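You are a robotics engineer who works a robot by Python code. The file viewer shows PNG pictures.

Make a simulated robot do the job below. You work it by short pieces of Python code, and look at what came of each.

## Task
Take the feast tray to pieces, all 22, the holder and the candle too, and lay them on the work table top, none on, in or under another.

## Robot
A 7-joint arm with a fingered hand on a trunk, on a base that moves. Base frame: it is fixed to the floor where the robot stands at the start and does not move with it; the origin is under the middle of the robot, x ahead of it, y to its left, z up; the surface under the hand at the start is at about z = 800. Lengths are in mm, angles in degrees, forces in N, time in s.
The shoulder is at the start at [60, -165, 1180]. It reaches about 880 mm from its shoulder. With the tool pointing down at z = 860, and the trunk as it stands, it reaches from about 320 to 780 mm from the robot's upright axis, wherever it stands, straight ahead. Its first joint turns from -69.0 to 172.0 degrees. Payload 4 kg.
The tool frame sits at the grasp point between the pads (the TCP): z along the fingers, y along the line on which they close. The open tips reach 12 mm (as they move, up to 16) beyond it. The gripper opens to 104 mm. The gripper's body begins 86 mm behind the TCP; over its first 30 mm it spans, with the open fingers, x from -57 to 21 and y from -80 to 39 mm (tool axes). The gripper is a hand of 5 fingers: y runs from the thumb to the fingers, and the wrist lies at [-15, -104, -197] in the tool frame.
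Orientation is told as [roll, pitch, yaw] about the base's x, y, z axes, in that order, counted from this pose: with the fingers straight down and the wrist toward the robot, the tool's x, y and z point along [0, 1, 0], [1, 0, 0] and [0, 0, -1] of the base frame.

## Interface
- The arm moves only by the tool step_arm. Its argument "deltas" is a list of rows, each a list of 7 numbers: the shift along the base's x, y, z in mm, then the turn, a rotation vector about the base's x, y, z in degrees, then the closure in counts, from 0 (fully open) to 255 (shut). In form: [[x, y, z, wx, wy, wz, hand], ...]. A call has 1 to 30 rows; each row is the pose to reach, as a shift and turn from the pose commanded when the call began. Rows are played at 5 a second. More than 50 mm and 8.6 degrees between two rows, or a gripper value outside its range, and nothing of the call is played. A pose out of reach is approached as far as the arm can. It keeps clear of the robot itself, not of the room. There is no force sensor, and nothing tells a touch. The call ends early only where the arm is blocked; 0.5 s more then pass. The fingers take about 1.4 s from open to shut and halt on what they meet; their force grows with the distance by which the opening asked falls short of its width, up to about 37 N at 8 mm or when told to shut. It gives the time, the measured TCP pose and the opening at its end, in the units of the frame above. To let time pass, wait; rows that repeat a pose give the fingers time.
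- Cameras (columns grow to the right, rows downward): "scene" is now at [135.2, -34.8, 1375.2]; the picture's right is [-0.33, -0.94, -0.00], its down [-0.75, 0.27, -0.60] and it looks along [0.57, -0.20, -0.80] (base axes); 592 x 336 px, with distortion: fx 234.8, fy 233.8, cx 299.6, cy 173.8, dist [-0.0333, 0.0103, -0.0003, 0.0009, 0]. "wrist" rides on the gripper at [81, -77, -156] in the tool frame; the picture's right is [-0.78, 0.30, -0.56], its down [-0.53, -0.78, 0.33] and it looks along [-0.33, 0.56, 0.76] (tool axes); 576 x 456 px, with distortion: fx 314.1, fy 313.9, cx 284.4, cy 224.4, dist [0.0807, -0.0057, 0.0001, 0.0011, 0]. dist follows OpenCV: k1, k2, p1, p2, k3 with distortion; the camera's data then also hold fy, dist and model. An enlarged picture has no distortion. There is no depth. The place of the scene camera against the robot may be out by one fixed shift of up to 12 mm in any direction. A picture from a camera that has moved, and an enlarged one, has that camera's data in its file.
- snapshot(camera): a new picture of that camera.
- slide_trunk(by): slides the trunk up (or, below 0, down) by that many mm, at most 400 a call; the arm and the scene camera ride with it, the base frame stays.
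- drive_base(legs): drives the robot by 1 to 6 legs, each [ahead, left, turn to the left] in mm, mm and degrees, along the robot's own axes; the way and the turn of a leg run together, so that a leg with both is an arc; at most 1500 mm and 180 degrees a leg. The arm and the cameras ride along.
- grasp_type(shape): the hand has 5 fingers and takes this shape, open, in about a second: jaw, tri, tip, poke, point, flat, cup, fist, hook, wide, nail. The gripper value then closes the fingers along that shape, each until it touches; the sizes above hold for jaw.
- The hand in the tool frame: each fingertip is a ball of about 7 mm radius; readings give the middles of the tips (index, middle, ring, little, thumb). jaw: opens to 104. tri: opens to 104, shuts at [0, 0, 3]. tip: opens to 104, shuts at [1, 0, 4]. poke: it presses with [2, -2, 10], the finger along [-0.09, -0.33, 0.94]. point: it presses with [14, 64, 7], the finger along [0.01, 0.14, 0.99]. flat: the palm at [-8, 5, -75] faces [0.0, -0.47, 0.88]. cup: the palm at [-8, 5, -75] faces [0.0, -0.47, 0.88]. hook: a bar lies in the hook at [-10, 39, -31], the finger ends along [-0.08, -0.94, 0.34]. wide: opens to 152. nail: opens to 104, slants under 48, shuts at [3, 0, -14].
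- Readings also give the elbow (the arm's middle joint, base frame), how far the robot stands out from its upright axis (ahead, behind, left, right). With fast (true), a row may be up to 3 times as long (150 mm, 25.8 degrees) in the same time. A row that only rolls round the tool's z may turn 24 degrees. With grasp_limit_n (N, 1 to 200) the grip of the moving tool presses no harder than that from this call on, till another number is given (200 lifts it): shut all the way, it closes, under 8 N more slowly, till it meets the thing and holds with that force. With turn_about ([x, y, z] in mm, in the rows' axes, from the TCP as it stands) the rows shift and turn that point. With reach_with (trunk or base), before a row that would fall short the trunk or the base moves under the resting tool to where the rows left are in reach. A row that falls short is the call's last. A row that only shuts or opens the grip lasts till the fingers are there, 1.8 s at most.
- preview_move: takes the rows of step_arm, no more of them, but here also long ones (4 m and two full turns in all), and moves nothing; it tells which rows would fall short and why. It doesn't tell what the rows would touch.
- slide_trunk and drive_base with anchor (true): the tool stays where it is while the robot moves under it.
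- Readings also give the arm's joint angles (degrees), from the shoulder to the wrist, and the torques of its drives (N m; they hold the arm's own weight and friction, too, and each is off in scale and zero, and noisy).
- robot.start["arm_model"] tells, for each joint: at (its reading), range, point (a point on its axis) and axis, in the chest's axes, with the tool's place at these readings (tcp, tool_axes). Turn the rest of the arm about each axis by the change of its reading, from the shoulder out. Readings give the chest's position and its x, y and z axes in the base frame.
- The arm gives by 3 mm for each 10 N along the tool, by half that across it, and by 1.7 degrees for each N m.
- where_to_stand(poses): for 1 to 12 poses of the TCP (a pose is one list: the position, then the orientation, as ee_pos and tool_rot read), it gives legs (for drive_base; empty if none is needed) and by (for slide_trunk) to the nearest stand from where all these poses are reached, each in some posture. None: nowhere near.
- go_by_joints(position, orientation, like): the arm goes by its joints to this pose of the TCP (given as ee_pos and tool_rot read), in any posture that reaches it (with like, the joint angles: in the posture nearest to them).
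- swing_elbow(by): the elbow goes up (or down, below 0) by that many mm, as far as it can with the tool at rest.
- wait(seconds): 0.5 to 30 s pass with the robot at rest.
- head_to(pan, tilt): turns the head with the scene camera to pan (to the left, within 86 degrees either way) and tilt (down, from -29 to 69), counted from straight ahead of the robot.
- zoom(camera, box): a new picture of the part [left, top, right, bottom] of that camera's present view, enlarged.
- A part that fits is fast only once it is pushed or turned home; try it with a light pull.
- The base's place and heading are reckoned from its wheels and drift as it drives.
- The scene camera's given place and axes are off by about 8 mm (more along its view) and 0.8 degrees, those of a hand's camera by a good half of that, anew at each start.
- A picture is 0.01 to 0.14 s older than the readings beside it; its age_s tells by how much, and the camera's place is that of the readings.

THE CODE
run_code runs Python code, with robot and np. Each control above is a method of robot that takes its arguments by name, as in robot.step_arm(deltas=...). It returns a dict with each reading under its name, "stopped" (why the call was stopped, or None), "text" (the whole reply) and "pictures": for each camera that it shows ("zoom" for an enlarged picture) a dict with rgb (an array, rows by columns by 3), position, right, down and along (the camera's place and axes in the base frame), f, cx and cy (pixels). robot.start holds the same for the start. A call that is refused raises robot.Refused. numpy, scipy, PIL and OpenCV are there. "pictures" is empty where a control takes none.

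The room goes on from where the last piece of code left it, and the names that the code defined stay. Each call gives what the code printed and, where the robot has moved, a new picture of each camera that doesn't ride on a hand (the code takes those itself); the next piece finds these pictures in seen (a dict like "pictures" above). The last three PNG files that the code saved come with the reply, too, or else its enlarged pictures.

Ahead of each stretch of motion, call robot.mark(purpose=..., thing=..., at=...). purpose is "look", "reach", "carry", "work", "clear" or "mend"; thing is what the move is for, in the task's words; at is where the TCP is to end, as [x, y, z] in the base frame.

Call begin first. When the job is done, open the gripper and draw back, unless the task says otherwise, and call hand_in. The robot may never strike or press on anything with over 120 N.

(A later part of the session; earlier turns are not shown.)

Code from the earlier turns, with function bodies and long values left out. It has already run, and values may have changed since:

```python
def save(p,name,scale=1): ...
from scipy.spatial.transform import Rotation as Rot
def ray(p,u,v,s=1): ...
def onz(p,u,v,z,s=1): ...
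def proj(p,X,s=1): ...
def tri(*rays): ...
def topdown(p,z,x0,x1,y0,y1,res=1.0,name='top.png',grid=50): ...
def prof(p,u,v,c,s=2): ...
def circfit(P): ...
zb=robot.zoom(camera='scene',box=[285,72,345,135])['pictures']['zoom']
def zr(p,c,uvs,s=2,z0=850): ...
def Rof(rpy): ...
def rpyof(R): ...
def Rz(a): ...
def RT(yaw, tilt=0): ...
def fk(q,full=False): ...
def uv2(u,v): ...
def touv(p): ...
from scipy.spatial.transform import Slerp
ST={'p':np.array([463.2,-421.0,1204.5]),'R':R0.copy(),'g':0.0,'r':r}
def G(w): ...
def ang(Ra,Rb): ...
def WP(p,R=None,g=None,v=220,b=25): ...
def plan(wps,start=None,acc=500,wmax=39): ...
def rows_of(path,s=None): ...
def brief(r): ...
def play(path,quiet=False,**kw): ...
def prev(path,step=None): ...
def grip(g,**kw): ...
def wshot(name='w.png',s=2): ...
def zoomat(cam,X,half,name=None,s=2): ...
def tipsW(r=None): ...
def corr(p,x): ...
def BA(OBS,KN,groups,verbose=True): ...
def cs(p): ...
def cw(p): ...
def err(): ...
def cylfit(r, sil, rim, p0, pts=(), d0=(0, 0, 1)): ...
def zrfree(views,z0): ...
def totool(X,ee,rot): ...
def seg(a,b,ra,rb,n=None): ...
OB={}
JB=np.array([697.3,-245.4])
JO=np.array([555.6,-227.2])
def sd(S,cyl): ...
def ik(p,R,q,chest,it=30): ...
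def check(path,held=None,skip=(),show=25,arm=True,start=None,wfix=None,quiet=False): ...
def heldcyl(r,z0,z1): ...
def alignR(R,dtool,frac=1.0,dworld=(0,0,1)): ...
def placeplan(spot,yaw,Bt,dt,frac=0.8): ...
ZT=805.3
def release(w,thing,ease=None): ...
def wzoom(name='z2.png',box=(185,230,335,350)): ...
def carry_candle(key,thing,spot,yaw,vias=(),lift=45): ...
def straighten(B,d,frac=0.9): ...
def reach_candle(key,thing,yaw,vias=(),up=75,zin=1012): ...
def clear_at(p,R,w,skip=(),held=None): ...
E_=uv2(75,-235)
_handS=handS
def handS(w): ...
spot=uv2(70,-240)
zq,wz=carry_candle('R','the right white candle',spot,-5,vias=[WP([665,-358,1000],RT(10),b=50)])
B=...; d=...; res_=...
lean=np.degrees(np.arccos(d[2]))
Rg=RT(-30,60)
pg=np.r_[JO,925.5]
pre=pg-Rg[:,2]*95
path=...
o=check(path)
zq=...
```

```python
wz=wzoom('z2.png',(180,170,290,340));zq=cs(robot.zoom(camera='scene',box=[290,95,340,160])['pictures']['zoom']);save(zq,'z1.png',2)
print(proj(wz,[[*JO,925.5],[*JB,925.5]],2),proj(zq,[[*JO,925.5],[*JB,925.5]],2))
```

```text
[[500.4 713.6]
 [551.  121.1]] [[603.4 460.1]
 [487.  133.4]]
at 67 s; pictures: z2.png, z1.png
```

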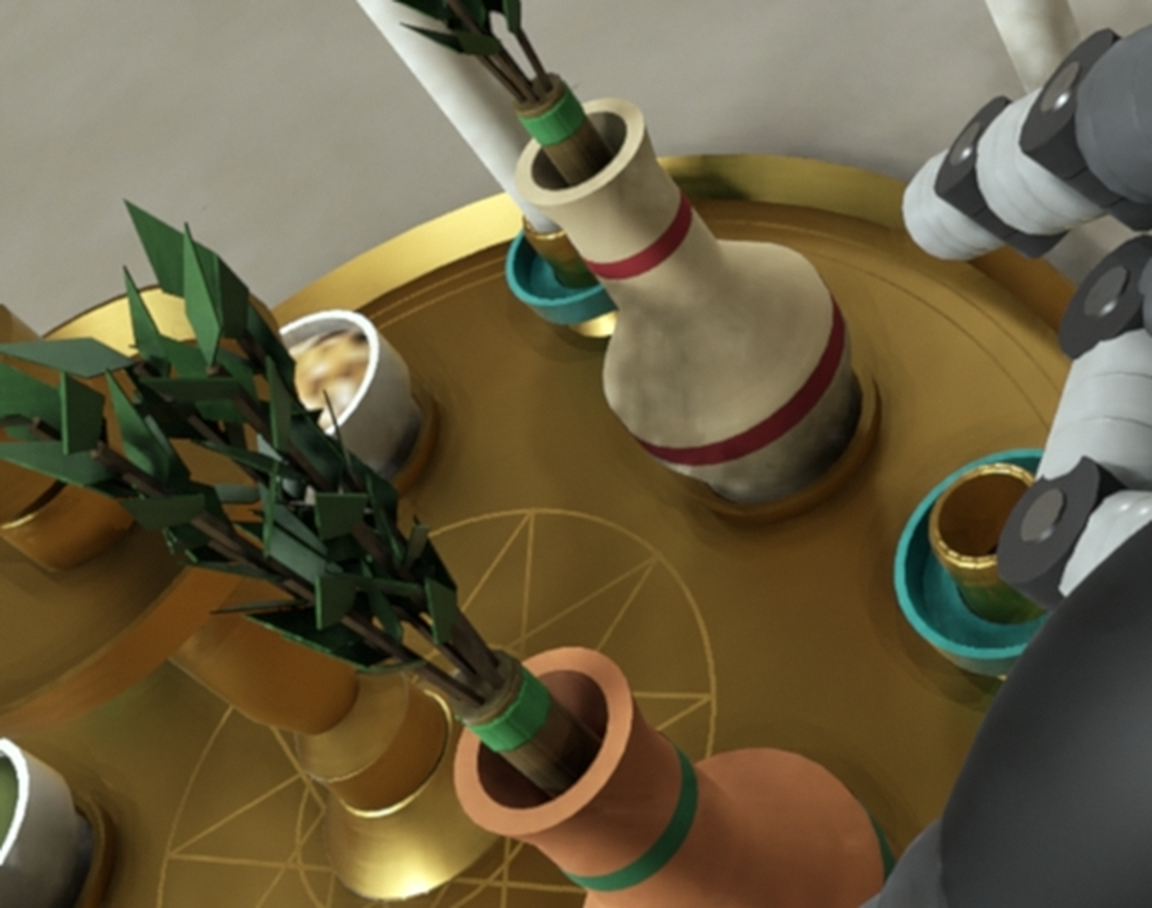

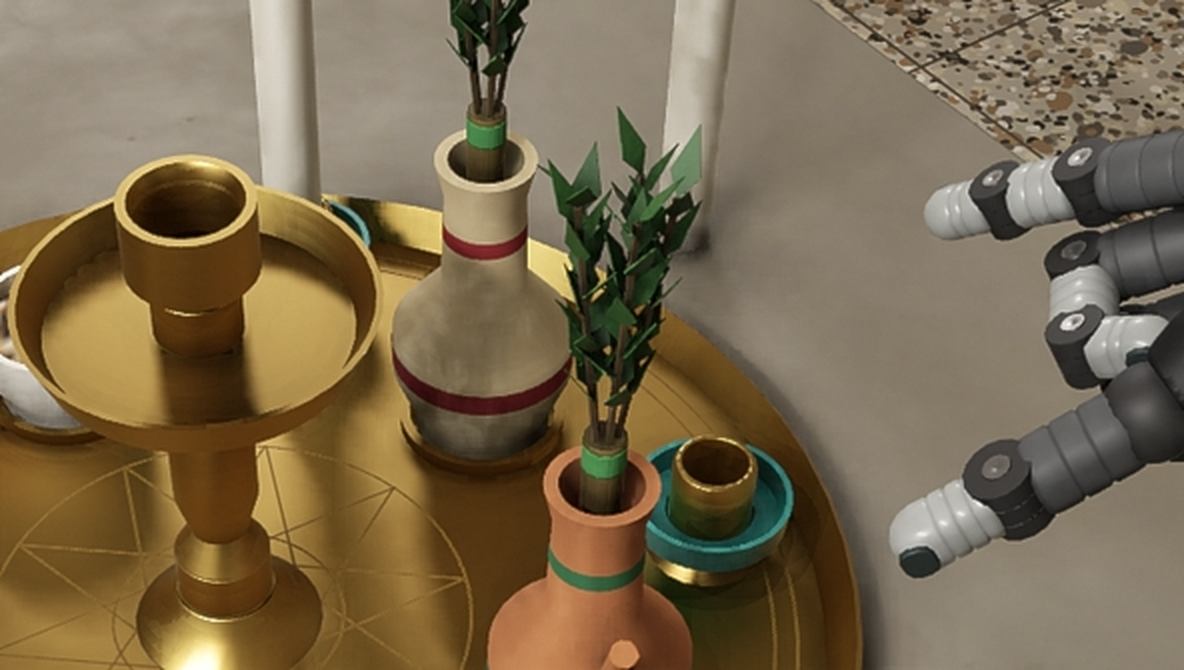

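```python
bo=tri(ray(wz,502,703,2),ray(zq,604,456,2));print('band O',bo,'top',tri(ray(wz,484,684,2),ray(zq,605,438,2)),'mouth',tri(ray(wz,543,741,2),ray(zq,602,484,2)))
bb=tri(ray(wz,551,113,2),ray(zq,487,127,2));print('band B',bb,'top',tri(ray(wz,539,93,2),ray(zq,487,112,2)),'mouth',tri(ray(wz,580,152,2),ray(zq,486,160,2)))
BO=bo[0];BB=bb[0]
pg=BO+[0,0,1.0]-Rg@np.array([1,0,3.5])-err()*0.6
print(pg)
robot.mark(purpose='reach',thing='the sprig in the orange jug',at=pg.tolist())
play(plan([WP(pg-Rg[:,2]*35+[0,0,2],g=G(48),v=120,b=10),WP(pg,g=G(36),v=60)]));print(ST['r']['fingertips']);print(tipsW()[[0,4]])
wz=wzoom('z2.png',(200,220,350,380));zq=cs(robot.zoom(camera='scene',box=[295,110,345,160])['pictures']['zoom']);save(zq,'z1.png',2)
```

```text
band O (array([ 556.9, -227.8,  925.8]), [0.2, 0.2]) top (array([ 557.4, -228. ,  931.6]), [0.1, 0.1]) mouth (array([ 556.7, -228. ,  914.5]), [0.6, 0.6])
band B (array([ 698.9, -246. ,  926.4]), [0.1, 0.1]) top (array([ 699.6, -246.2,  931.5]), [0.1, 0.1]) mouth (array([ 699.3, -246. ,  913.9]), [0.1, 0.1])
[ 555.3 -231.8  926.7]
t 68.7 pos [554.4, -231.1, 926.5] err [-0.9  0.7 -0.2] rot [60.1, 0.0, -30.1] aerr 0.1 w 37.1 stopped None
  q [75.8, 79.0, -106.3, 114.0, -19.8, -18.6, 173.0] tq [9.12, 3.28, 6.7, 0.98, -0.51, -0.3, -0.2] elbow [139.5, -496.5, 1157.0] chest z 1186.3
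[[0.7, 23.4, 4.2], [-9.4, -4.4, -47.4], [-25.7, -6.8, -55.7], [-36.4, -8.1, -61.4], [0.5, -27.8, 2.8]]
[[ 576.6 -239.4  925. ]
 [ 531.7 -214.8  925.5]]
at 69 s; pictures: scene, z2.png, z1.png
```

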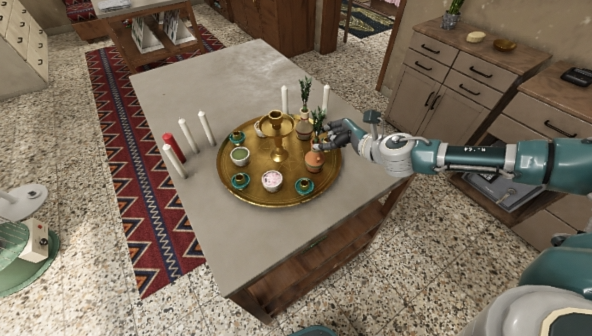

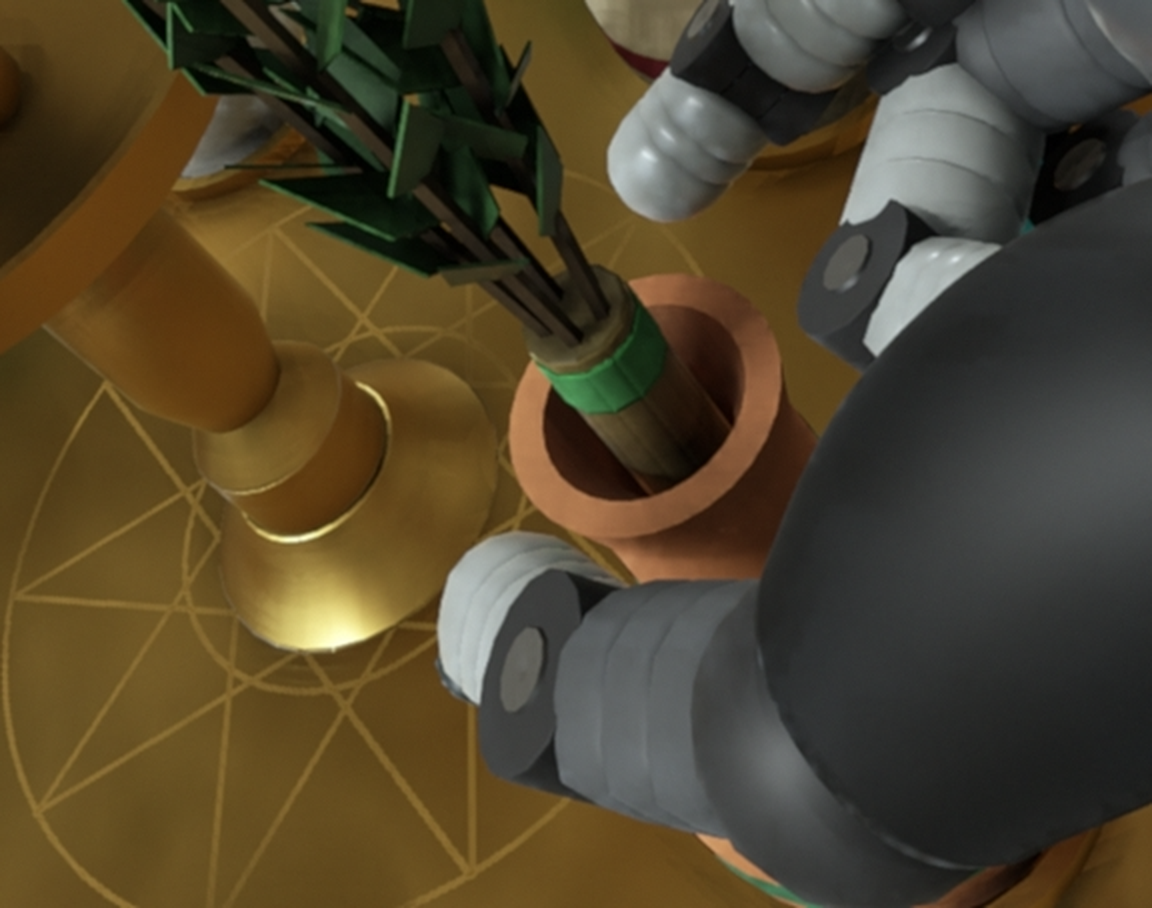

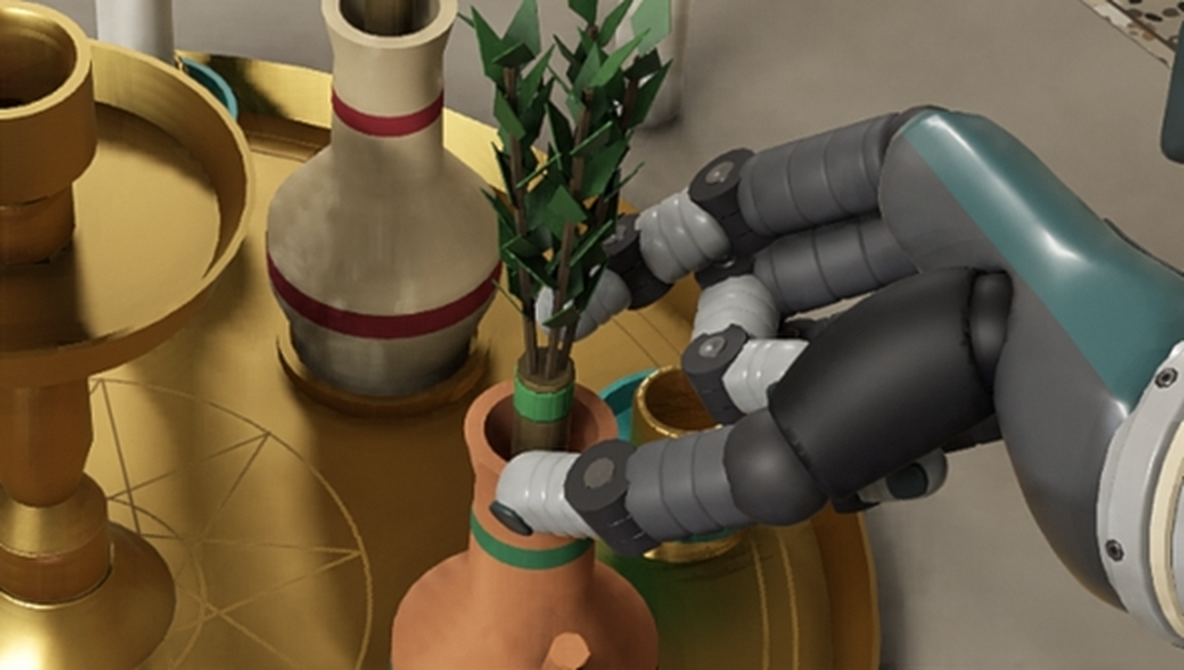

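```python
r=grip(255,grasp_limit_n=14);print(r['fingertips'])
path=plan([WP(ST['p']+[0,0,15],v=50,b=0),WP(ST['p']+[0,0,125],v=120)])
if prev(path):
    robot.mark(purpose='carry',thing='the sprig from the orange jug',at=[*uv2(-192,-245),815])
    play(path);print(ST['r']['fingertips'])
wq=cw(wshot());zq=cs(zoomat('scene',[*JO,1010],65,'z1.png'))
```

```text
t 70.6 pos [554.0, -231.1, 926.3] err [-1.3  0.7 -0.4] rot [60.1, 0.1, -30.1] aerr 0.2 w 6.8 stopped None
  q [75.9, 79.0, -106.4, 114.0, -19.7, -18.6, 172.9] tq [8.95, 2.9, 6.84, 0.97, -0.52, -0.21, -0.18] elbow [139.5, -496.5, 1157.0] chest z 1186.3
[[7.8, 1.5, 2.3], [-9.6, -2.6, -51.7], [-24.9, -6.8, -60.1], [-35.9, -7.4, -66.3], [-0.2, -6.3, 1.5]]
preview: 7 rows; every row is in reach
t 73.1 pos [554.1, -231.7, 1052.6] err [-1.2  0.1  0.9] rot [60.1, 0.1, -30.1] aerr 0.2 w 0.0 stopped None
  q [100.5, 85.5, -109.2, 121.9, 40.9, -23.1, 120.6] tq [7.56, -2.61, 7.51, -0.5, -0.63, 0.59, -0.12] elbow [107.6, -503.1, 1186.5] chest z 1182.9
[[1.3, 1.8, 4.8], [-8.7, -2.0, -58.0], [-25.3, -4.4, -64.7], [-36.9, -5.9, -70.2], [-2.2, -6.1, 2.4]]
at 73 s; pictures: scene, w.png, z1.png
```

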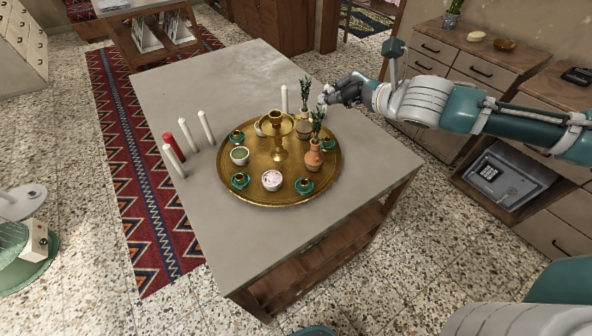

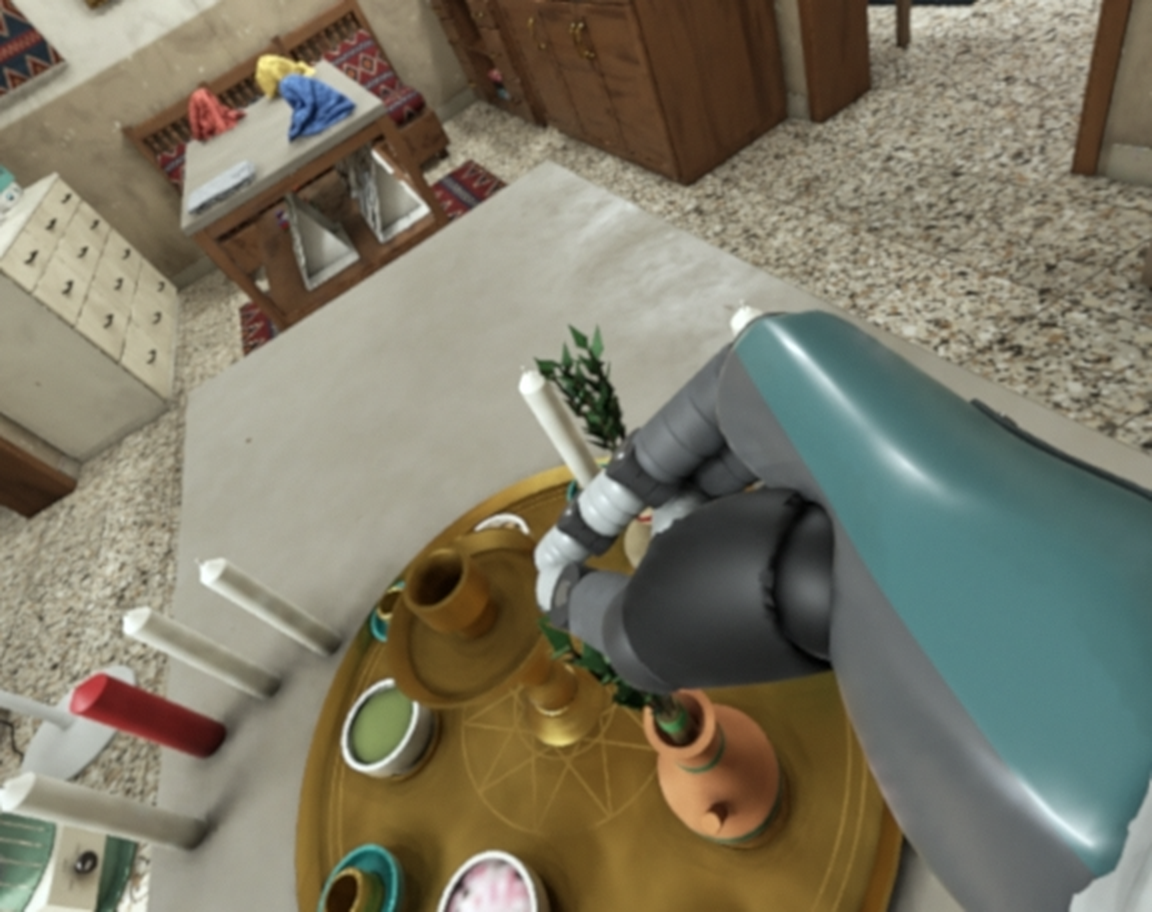

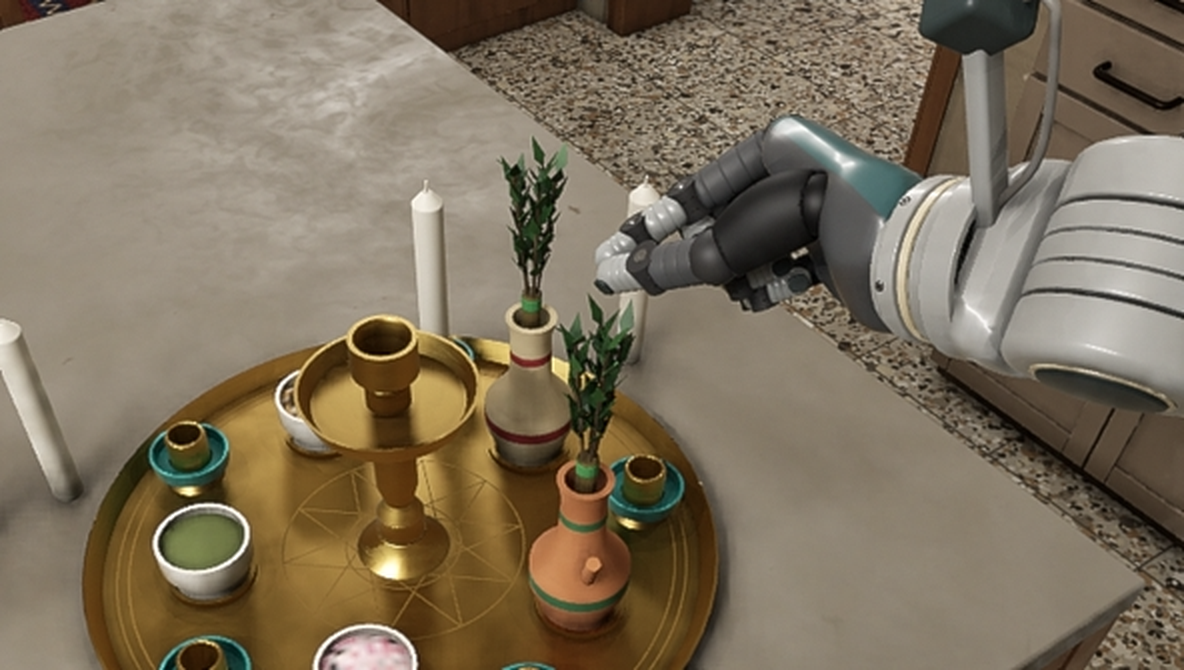

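```python
wz=wzoom('z2.png',(270,300,400,430));zq=cs(robot.zoom(camera='scene',box=[295,105,345,165])['pictures']['zoom']);save(zq,'z1.png',2)
print(proj(wz,BO,2),proj(zq,BO,2))
wt=wzoom('z3.png',(240,240,340,330));print(proj(wt,tipsW()[[0,4]],2))
```

```text
[[593.2 383.7]] [[551.8 375.2]]
[[460.9 373.1]
 [488.7 511.1]]
at 73 s; pictures: z2.png, z1.png, z3.png
```

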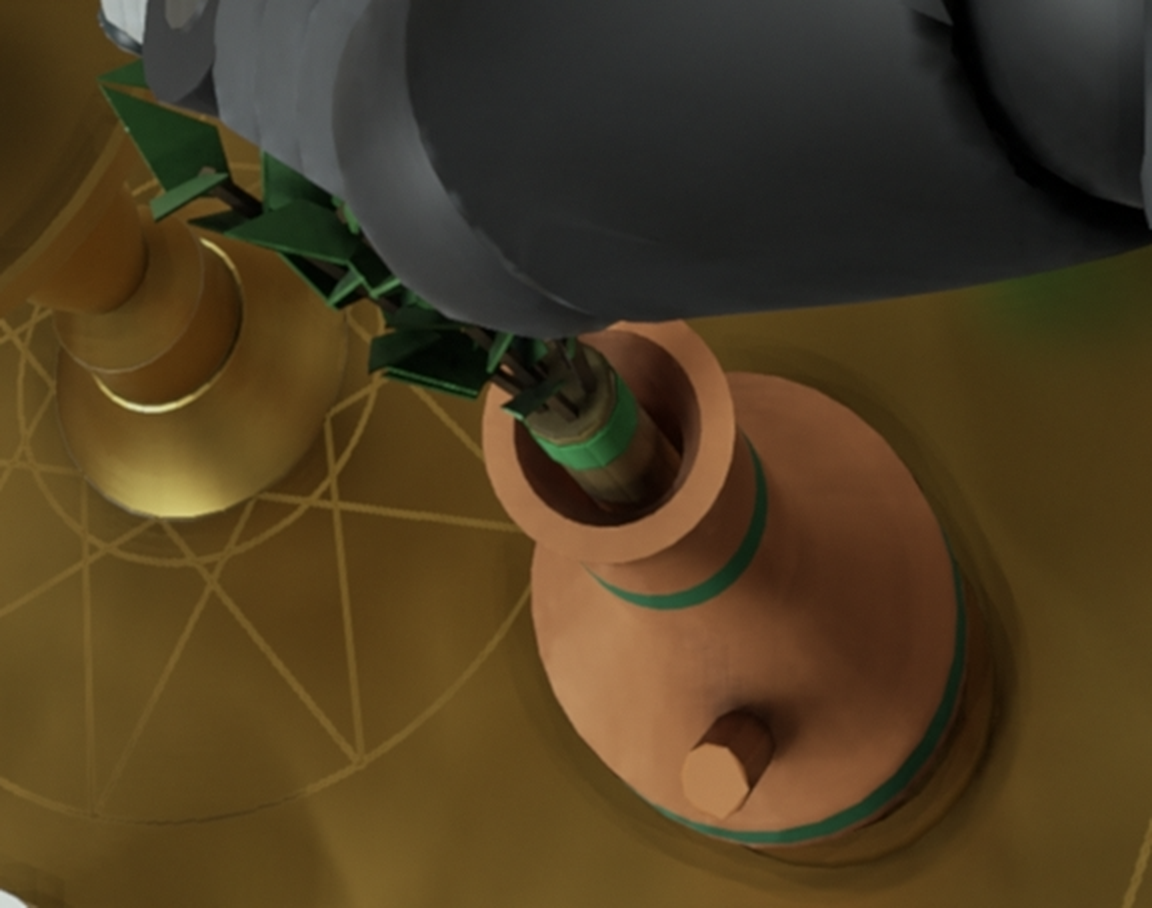

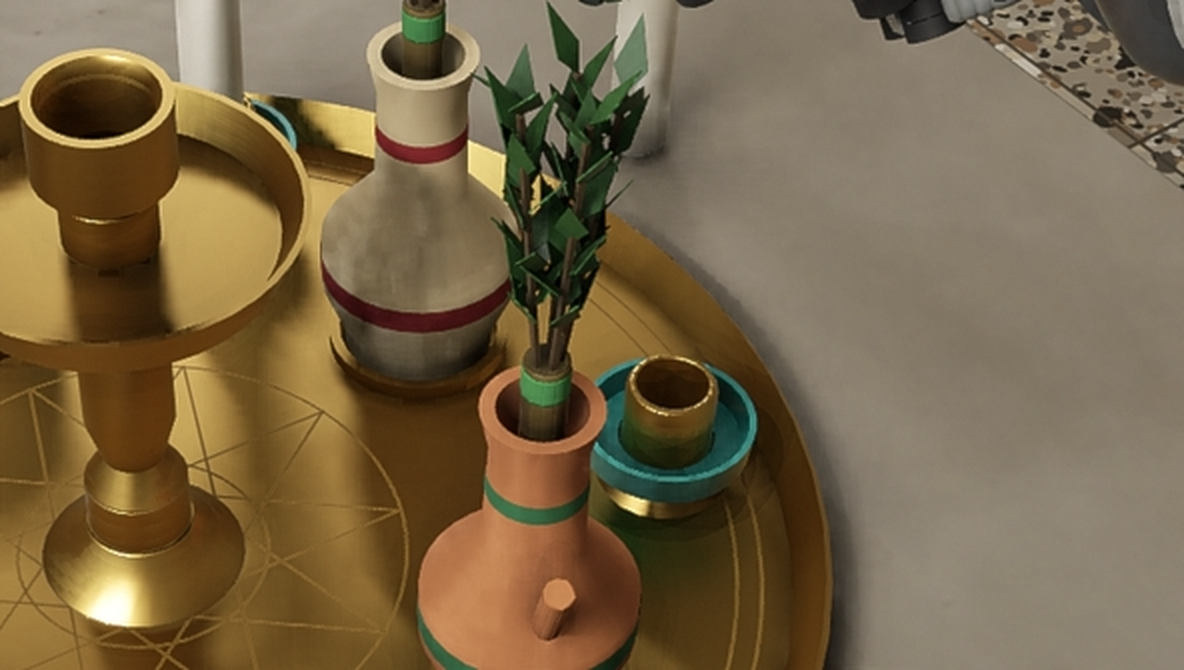

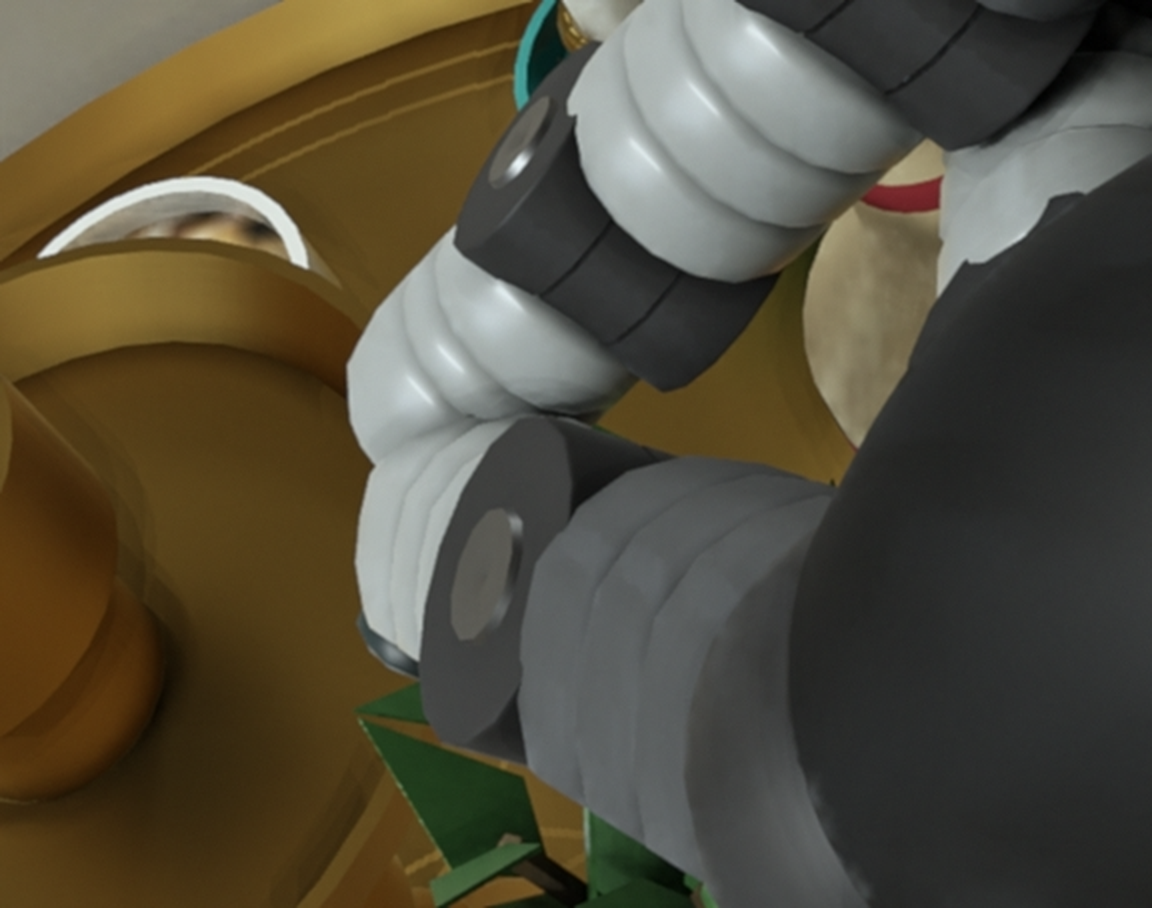

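```python
print('band',tri(ray(wz,581,412,2),ray(zq,546,379,2)),'top',tri(ray(wz,569,392,2),ray(zq,547,361,2)),'mouth',tri(ray(wz,608,441,2),ray(zq,543,410,2)))
print('mouth B',onz(zq,423,57,913.9,2),'scene-only mouth O',onz(zq,543,410,914.5,2),'scene-only top',onz(zq,547,361,931.6,2))
print('leaf',onz(zq,549,3,1040,2),onz(cs(zb),620,335,1040,2))
```

```text
band (array([ 553.9, -225.4,  927.7]), [0.5, 0.5]) top (array([ 554.4, -225.6,  933.2]), [0.6, 0.6]) mouth (array([ 554.3, -225.5,  916.6]), [0.6, 0.6])
mouth B [ 698.6 -245.6  913.9] scene-only mouth O [ 556.8 -226.1  914.5] scene-only top [ 556.5 -226.   931.6]
leaf [ 552.7 -219.  1040. ] [ 553.4 -223.3 1040. ]
at 73 s; pictures: none, as the robot has not moved
```

```python
BO=np.array([555.6,-225.9,926.3])
Rg=RT(-20,70);pg=BO+[0,0,-2.0]-Rg@np.array([0.5,-1.0,3.3])-np.array([-1,0.5,0])
path=plan([WP(ST['p']+[-14,-40,-30],RT(-26,64),G(50),b=25),WP(pg-Rg[:,2]*45+[0,0,8],Rg,G(40),b=22),WP(pg,Rg,G(27),v=60)])
check(path,skip=('sprigO',),show=15)
if prev(path):
    robot.mark(purpose='mend',thing='the sprig in the orange jug',at=pg.tolist())
    play(path);print(ST['r']['fingertips']);print(tipsW()[[0,4]])
    wz=wzoom('z2.png',(230,240,330,340));zq=cs(robot.zoom(camera='scene',box=[295,115,345,155])['pictures']['zoom']);save(zq,'z1.png',2)
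    print(proj(wz,tipsW()[[0,4]],2),proj(zq,tipsW()[[0,4]],2))
```

```text
clearance [(0, 'fing', 'jugO', 8), (1, 'thumb', 'jugO', 8)] | q end [  79.   76. -115.  103.   76.   18.   80.]
preview: 9 rows; every row is in reach
t 75.7 pos [556.6, -229.9, 925.8] err [ 0.2 -0.1  0.8] rot [70.1, -0.1, -20.1] aerr 0.2 w 27.9 stopped None
  q [78.0, 76.3, -113.5, 103.4, 78.5, 17.4, 76.6] tq [9.62, 3.0, 6.71, 0.52, -0.33, 1.12, -0.13] elbow [155.0, -493.4, 1159.0] chest z 1188.7
[[-0.3, 21.0, 4.6], [-9.0, -3.8, -47.8], [-25.0, -6.9, -55.5], [-35.8, -8.0, -60.6], [0.0, -21.0, 3.5]]
[[ 577.8 -233.2  924. ]
 [ 538.  -219.6  924.6]]
[[668.3 116.5]
 [480.9 671.9]] [[513.6 328.3]
 [525.8 506.4]]
at 76 s; pictures: scene, z2.png, z1.png
```

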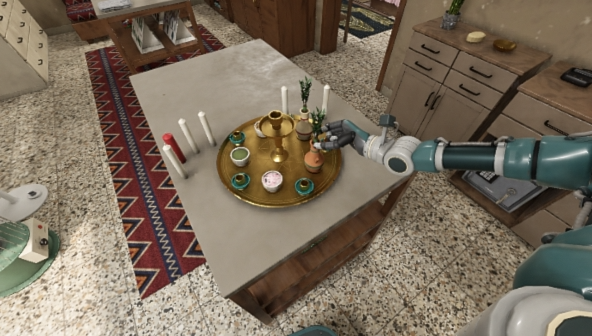

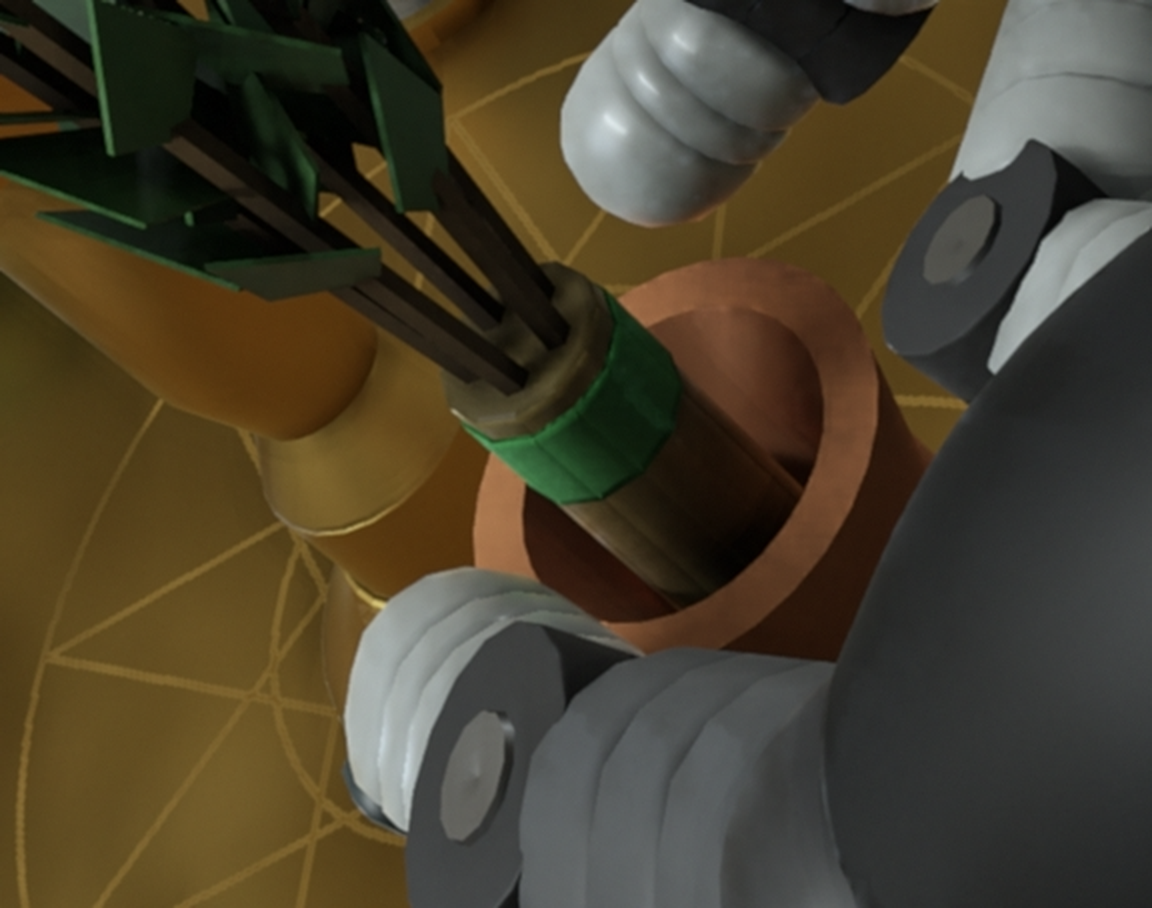

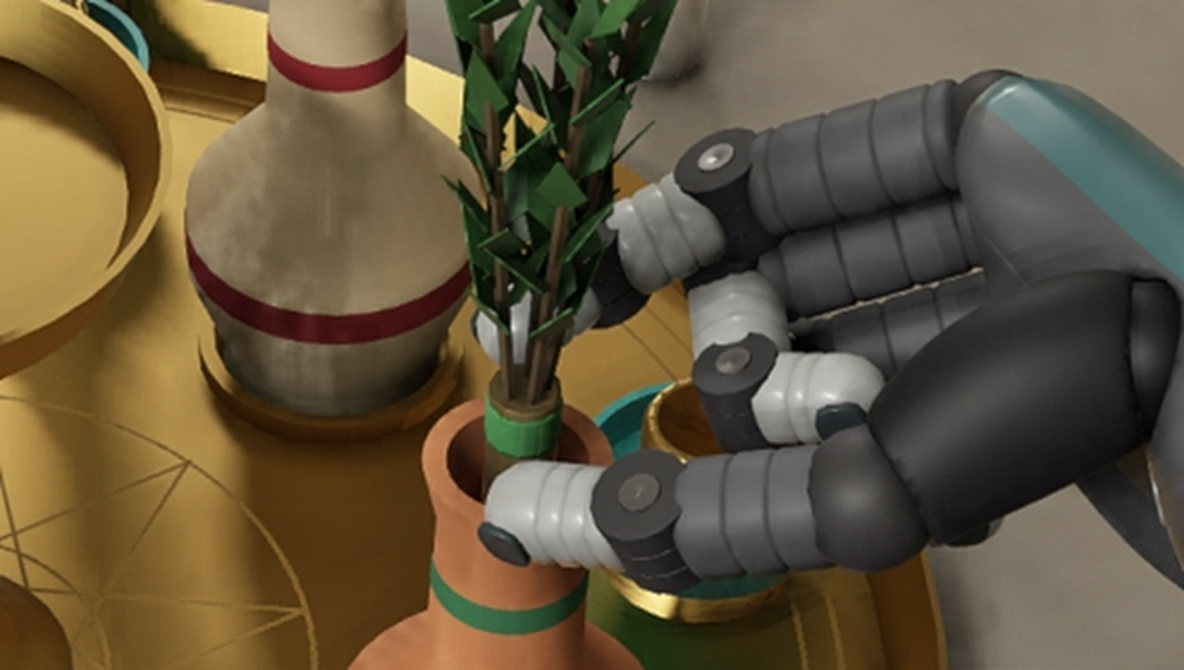

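```python
r=grip(255,grasp_limit_n=5);print(r['fingertips'])
wz=wzoom('z2.png',(230,240,330,340));zq=cs(robot.zoom(camera='scene',box=[295,115,345,155])['pictures']['zoom']);save(zq,'z1.png',2)
```

```text
t 77.4 pos [556.3, -230.1, 926.0] err [-0.1 -0.3  1. ] rot [70.1, 0.0, -20.1] aerr 0.1 w 4.3 stopped None
  q [78.1, 76.4, -113.5, 103.4, 78.4, 17.4, 76.6] tq [9.41, 2.38, 6.6, 0.26, -0.29, 1.07, -0.14] elbow [155.0, -493.4, 1159.0] chest z 1188.7
[[0.6, 8.9, 5.3], [-9.1, -3.9, -52.4], [-24.9, -6.2, -60.9], [-35.9, -7.5, -65.9], [0.2, -13.0, 2.9]]
at 77 s; pictures: scene, z2.png, z1.png
```

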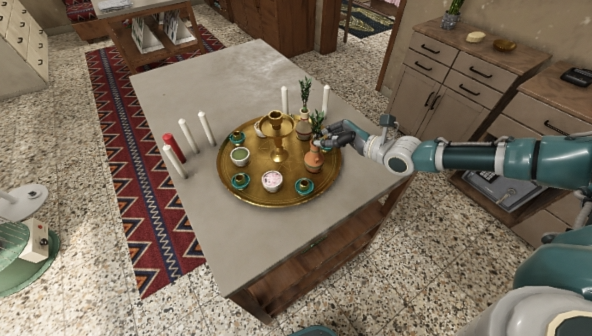

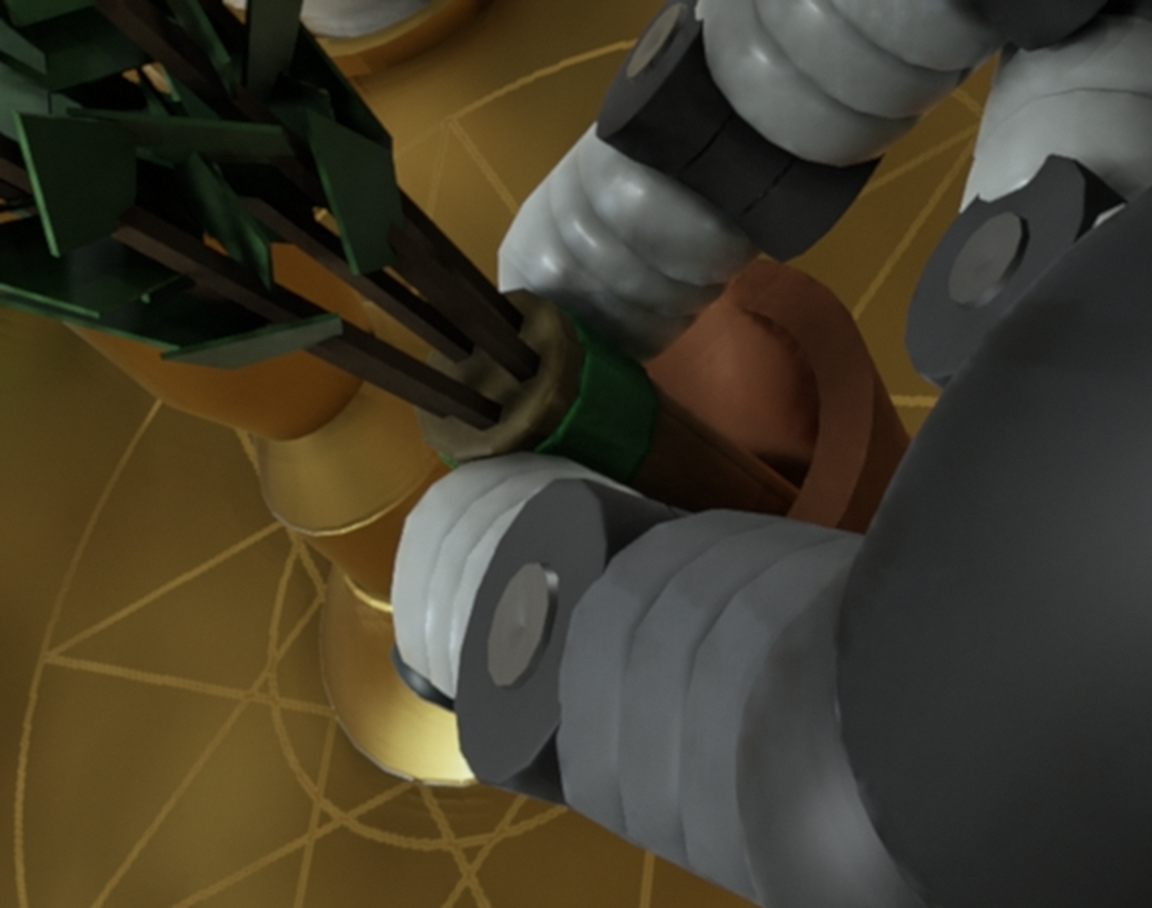

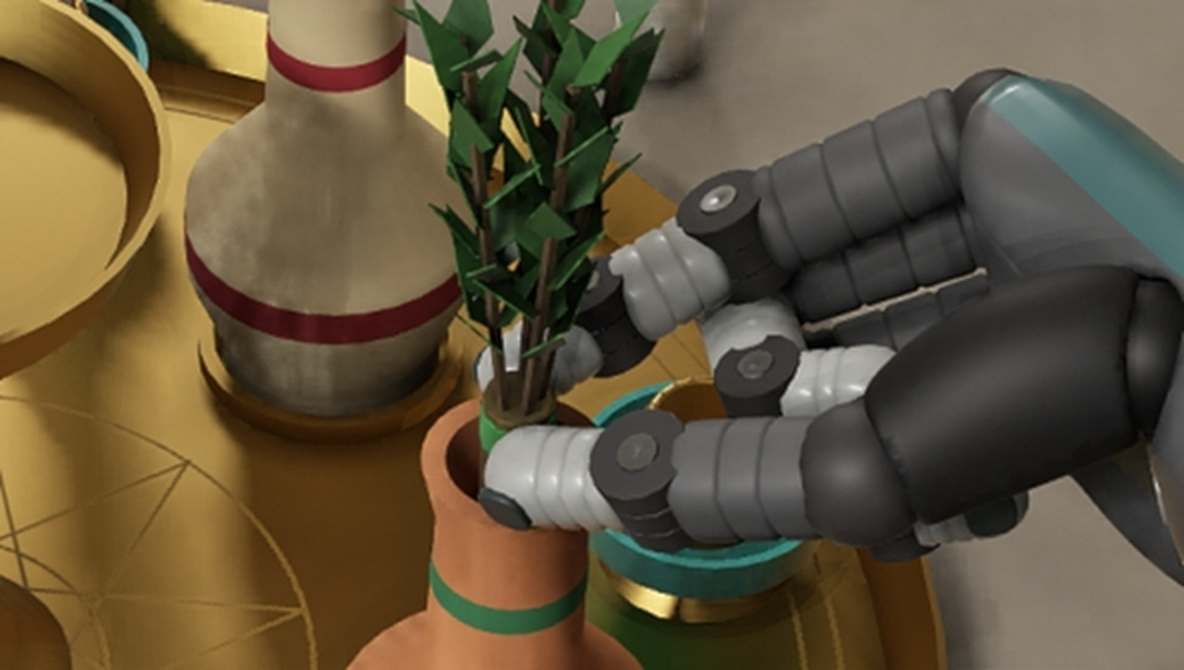

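```python
path=plan([WP(ST['p']+[0,0,15],v=35,b=0),WP(ST['p']+[0,0,95],v=90)])
if prev(path):
    robot.mark(purpose='carry',thing='the sprig from the orange jug',at=[*uv2(-192,-245),815])
    play(path);print(ST['r']['fingertips'])
wq=wzoom('z2.png',(100,130,420,420));zq=cs(zoomat('scene',[*JO,1030],55,'z1.png'))
```

```text
preview: 8 rows; every row is in reach
t 80.1 pos [555.7, -229.8, 1020.7] err [-0.7  0.   0.7] rot [70.1, 0.0, -20.1] aerr 0.1 w 4.2 stopped None
  q [95.2, 83.2, -115.6, 111.8, 60.5, 3.6, 99.2] tq [8.38, -0.7, 7.56, 0.23, -0.17, 0.97, -0.18] elbow [118.7, -498.4, 1183.3] chest z 1188.7
[[0.6, 8.9, 5.3], [-8.4, -3.1, -57.1], [-25.4, -6.3, -63.9], [-35.9, -5.1, -69.2], [0.2, -13.0, 2.9]]
at 80 s; pictures: scene, z2.png, z1.png
```

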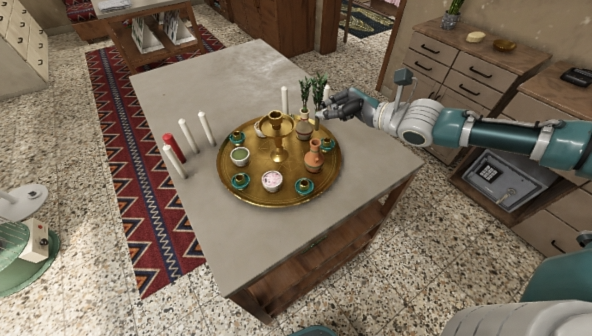

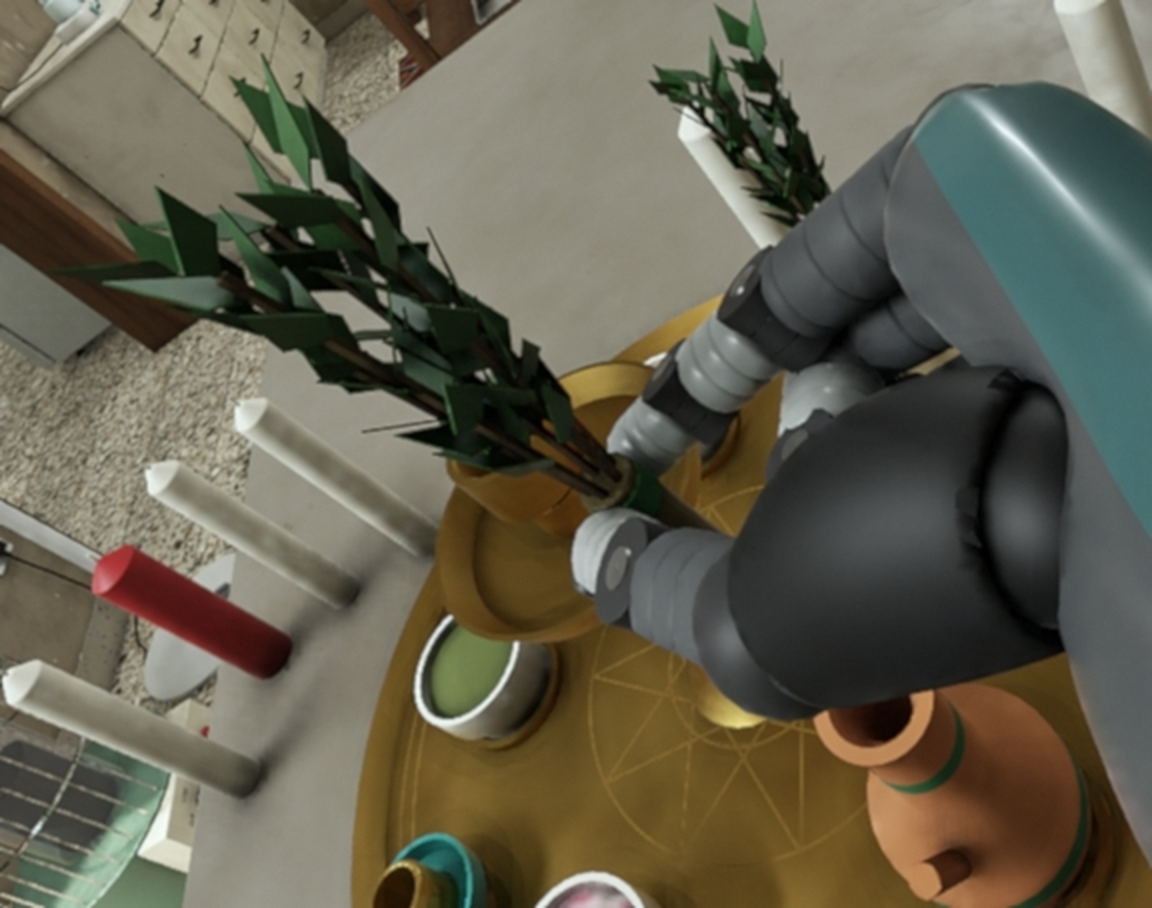

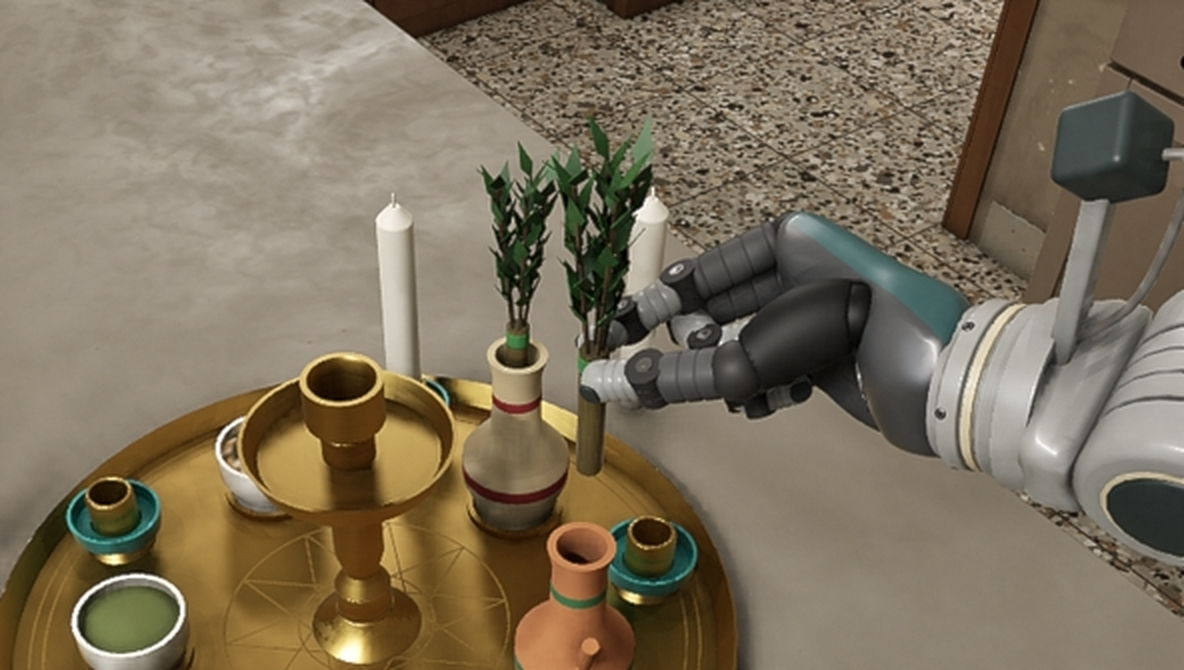

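```python
T=tipsW();mid=(T[0]+T[4])/2
def planeN(p,a,b): n=np.cross(ray(p,*a,2)[1],ray(p,*b,2)[1]);return n/np.linalg.norm(n)
n1=planeN(zq,(590,468),(603,160));n2=planeN(wq,(612,480),(235,200))
d=np.cross(n1,n2);d*=np.sign(d[2])/np.linalg.norm(d);print(d*57.3)
o,e=ray(zq,590,468,2);X,_=tri((o,e),(mid,d));print('stem end',X,X-mid,_)
Rm=Rof(ST['r']['tool_rot']);dt=Rm.T@d;Mt=Rm.T@(mid-ST['r']['ee_pos']);print(dt,Mt)
def layR(dt,head,up=3):
    dw=np.array([np.cos(np.radians(head))*np.cos(np.radians(up)),np.sin(np.radians(head))*np.cos(np.radians(up)),np.sin(np.radians(up))])
    yw=np.array([np.sin(np.radians(head)),-np.cos(np.radians(head)),0])
    yt=np.array([0,1,0])-dt*dt[1];yt/=np.linalg.norm(yt)
    return np.stack([dw,yw,np.cross(dw,yw)],1)@np.stack([dt,yt,np.cross(dt,yt)],1).T
Rp=layR(dt,105);print(rpyof(Rp))
spot=uv2(-195,-280);pf=np.r_[spot,ZT+9.5]-Rp@Mt;print(pf)
held=seg(Mt-dt*62,Mt+dt*20,6,6)+seg(Mt+dt*30,Mt+dt*95,9,20)
OB.pop('sprigO',None)
sl=Slerp([0,1],Rot.from_matrix([ST['R'],Rp]))
path=plan([WP([545,-330,1005],sl(0.45).as_matrix(),b=60),WP(pf+[0,0,75],Rp,b=40),WP(pf+[0,0,10],Rp,v=120)],wmax=36)
check(path,held=held,wfix=12);prev(path)
```

```text
[-3.1  2.8 57.1]
stem end [ 558.4 -228.   960.8] [  3.3  -2.7 -58.9] [0.2, 0.2]
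[ 0.9 -0.1 -0.3] [ 0.4 -2.   4.1]
[-15.4   0.2  11.1]
[ 526.5 -459.   818.9]
clearance [(4, 'held', 'table', 16), (10, 'fing', 'table', 16), (13, 'thumb', 'table', 16)] | q end [  10.   69.  -19.   93. -127.   47.  172.]
preview: 17 rows; would fall short: row 3, 4, 5, 6, 7, 8, 9, 10, 11, 12, 13, 14, 15, 16, 17 (row 3: joint 3, 7 at its end (1 is at the shoulder); short by 10.0 mm and 4.0 degrees; another posture of the arm reaches the last pose; with reach_with the robot looks for a place from which the rows are in reach)
at 80 s; pictures: scene
```

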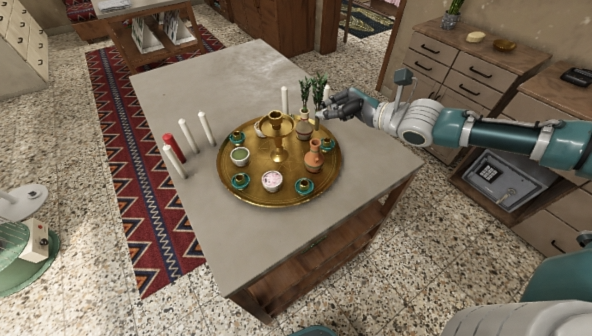

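```python
def qtrace(path):
    q=np.array(ST['r']['joint angles']);chest=np.array(ST['r']['chest position']);out=[];pp,Rp_=ST['p'],ST['R']
    for p,R,g in path:
        for t in (0.25,0.5,0.75,1):
            q,_,e_=ik(pp+(p-pp)*t,Slerp([0,1],Rot.from_matrix([Rp_,R]))(t).as_matrix(),q,chest)
        out.append(np.r_[q,e_]);pp,Rp_=p,R
    return np.array(out).round(0)
opts={}
for nm,v1 in [('a',WP([555,-250,1020],RT(-20,30),b=40)),('b',WP([560,-270,1015],RT(-25,25),b=40)),('c',WP([555,-290,1010],RT(-20,15),b=40))]:
    path=plan([v1,WP(pf+[0,0,75],Rp,b=40),WP(pf+[0,0,10],Rp,v=120)],wmax=36);opts[nm]=path
    print(nm);check(path,held=held,wfix=12);prev(path);print(qtrace(path)[::2,4:].T)
```

```text
a
clearance [(4, 'held', 'table', 17), (10, 'fing', 'table', 17), (13, 'thumb', 'table', 17)] | q end [ 110.   74. -146.   93.   53.  -22.   34.]
preview: 18 rows; every row is in reach
[[ 55.  72.  70.  70.  73.  72.  69.  63.  56.]
 [  3.  -7. -23. -33. -35. -36. -34. -30. -23.]
 [105.  86.  85.  80.  59.  41.  27.  21.  30.]
 [  0.   0.   0.   0.   0.   0.   0.   0.   0.]]
b
clearance [(4, 'held', 'table', 18), (10, 'fing', 'table', 18), (13, 'thumb', 'table', 18)] | q end [ 110.   74. -146.   93.   53.  -22.   34.]
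preview: 19 rows; every row is in reach
[[ 55.  66.  66.  65.  67.  68.  67.  65.  60.  53.]
 [  3.  -8. -23. -36. -39. -38. -36. -33. -27. -22.]
 [105.  93.  90.  90.  75.  55.  37.  22.  24.  33.]
 [  0.   0.   0.   0.   0.   0.   0.   0.   0.   0.]]
c
clearance [(4, 'held', 'table', 18), (10, 'fing', 'table', 18), (13, 'thumb', 'table', 18)] | q end [ 110.   74. -146.   93.   53.  -22.   34.]
preview: 19 rows; every row is in reach
[[ 54.  85.  76.  72.  70.  68.  66.  65.  60.  53.]
 [  4.  -7. -22. -34. -43. -42. -39. -33. -27. -22.]
 [106.  73.  77.  77.  76.  58.  39.  22.  24.  33.]
 [  0.   0.   0.   0.   0.   0.   0.   0.   0.   0.]]
at 80 s; pictures: scene
```

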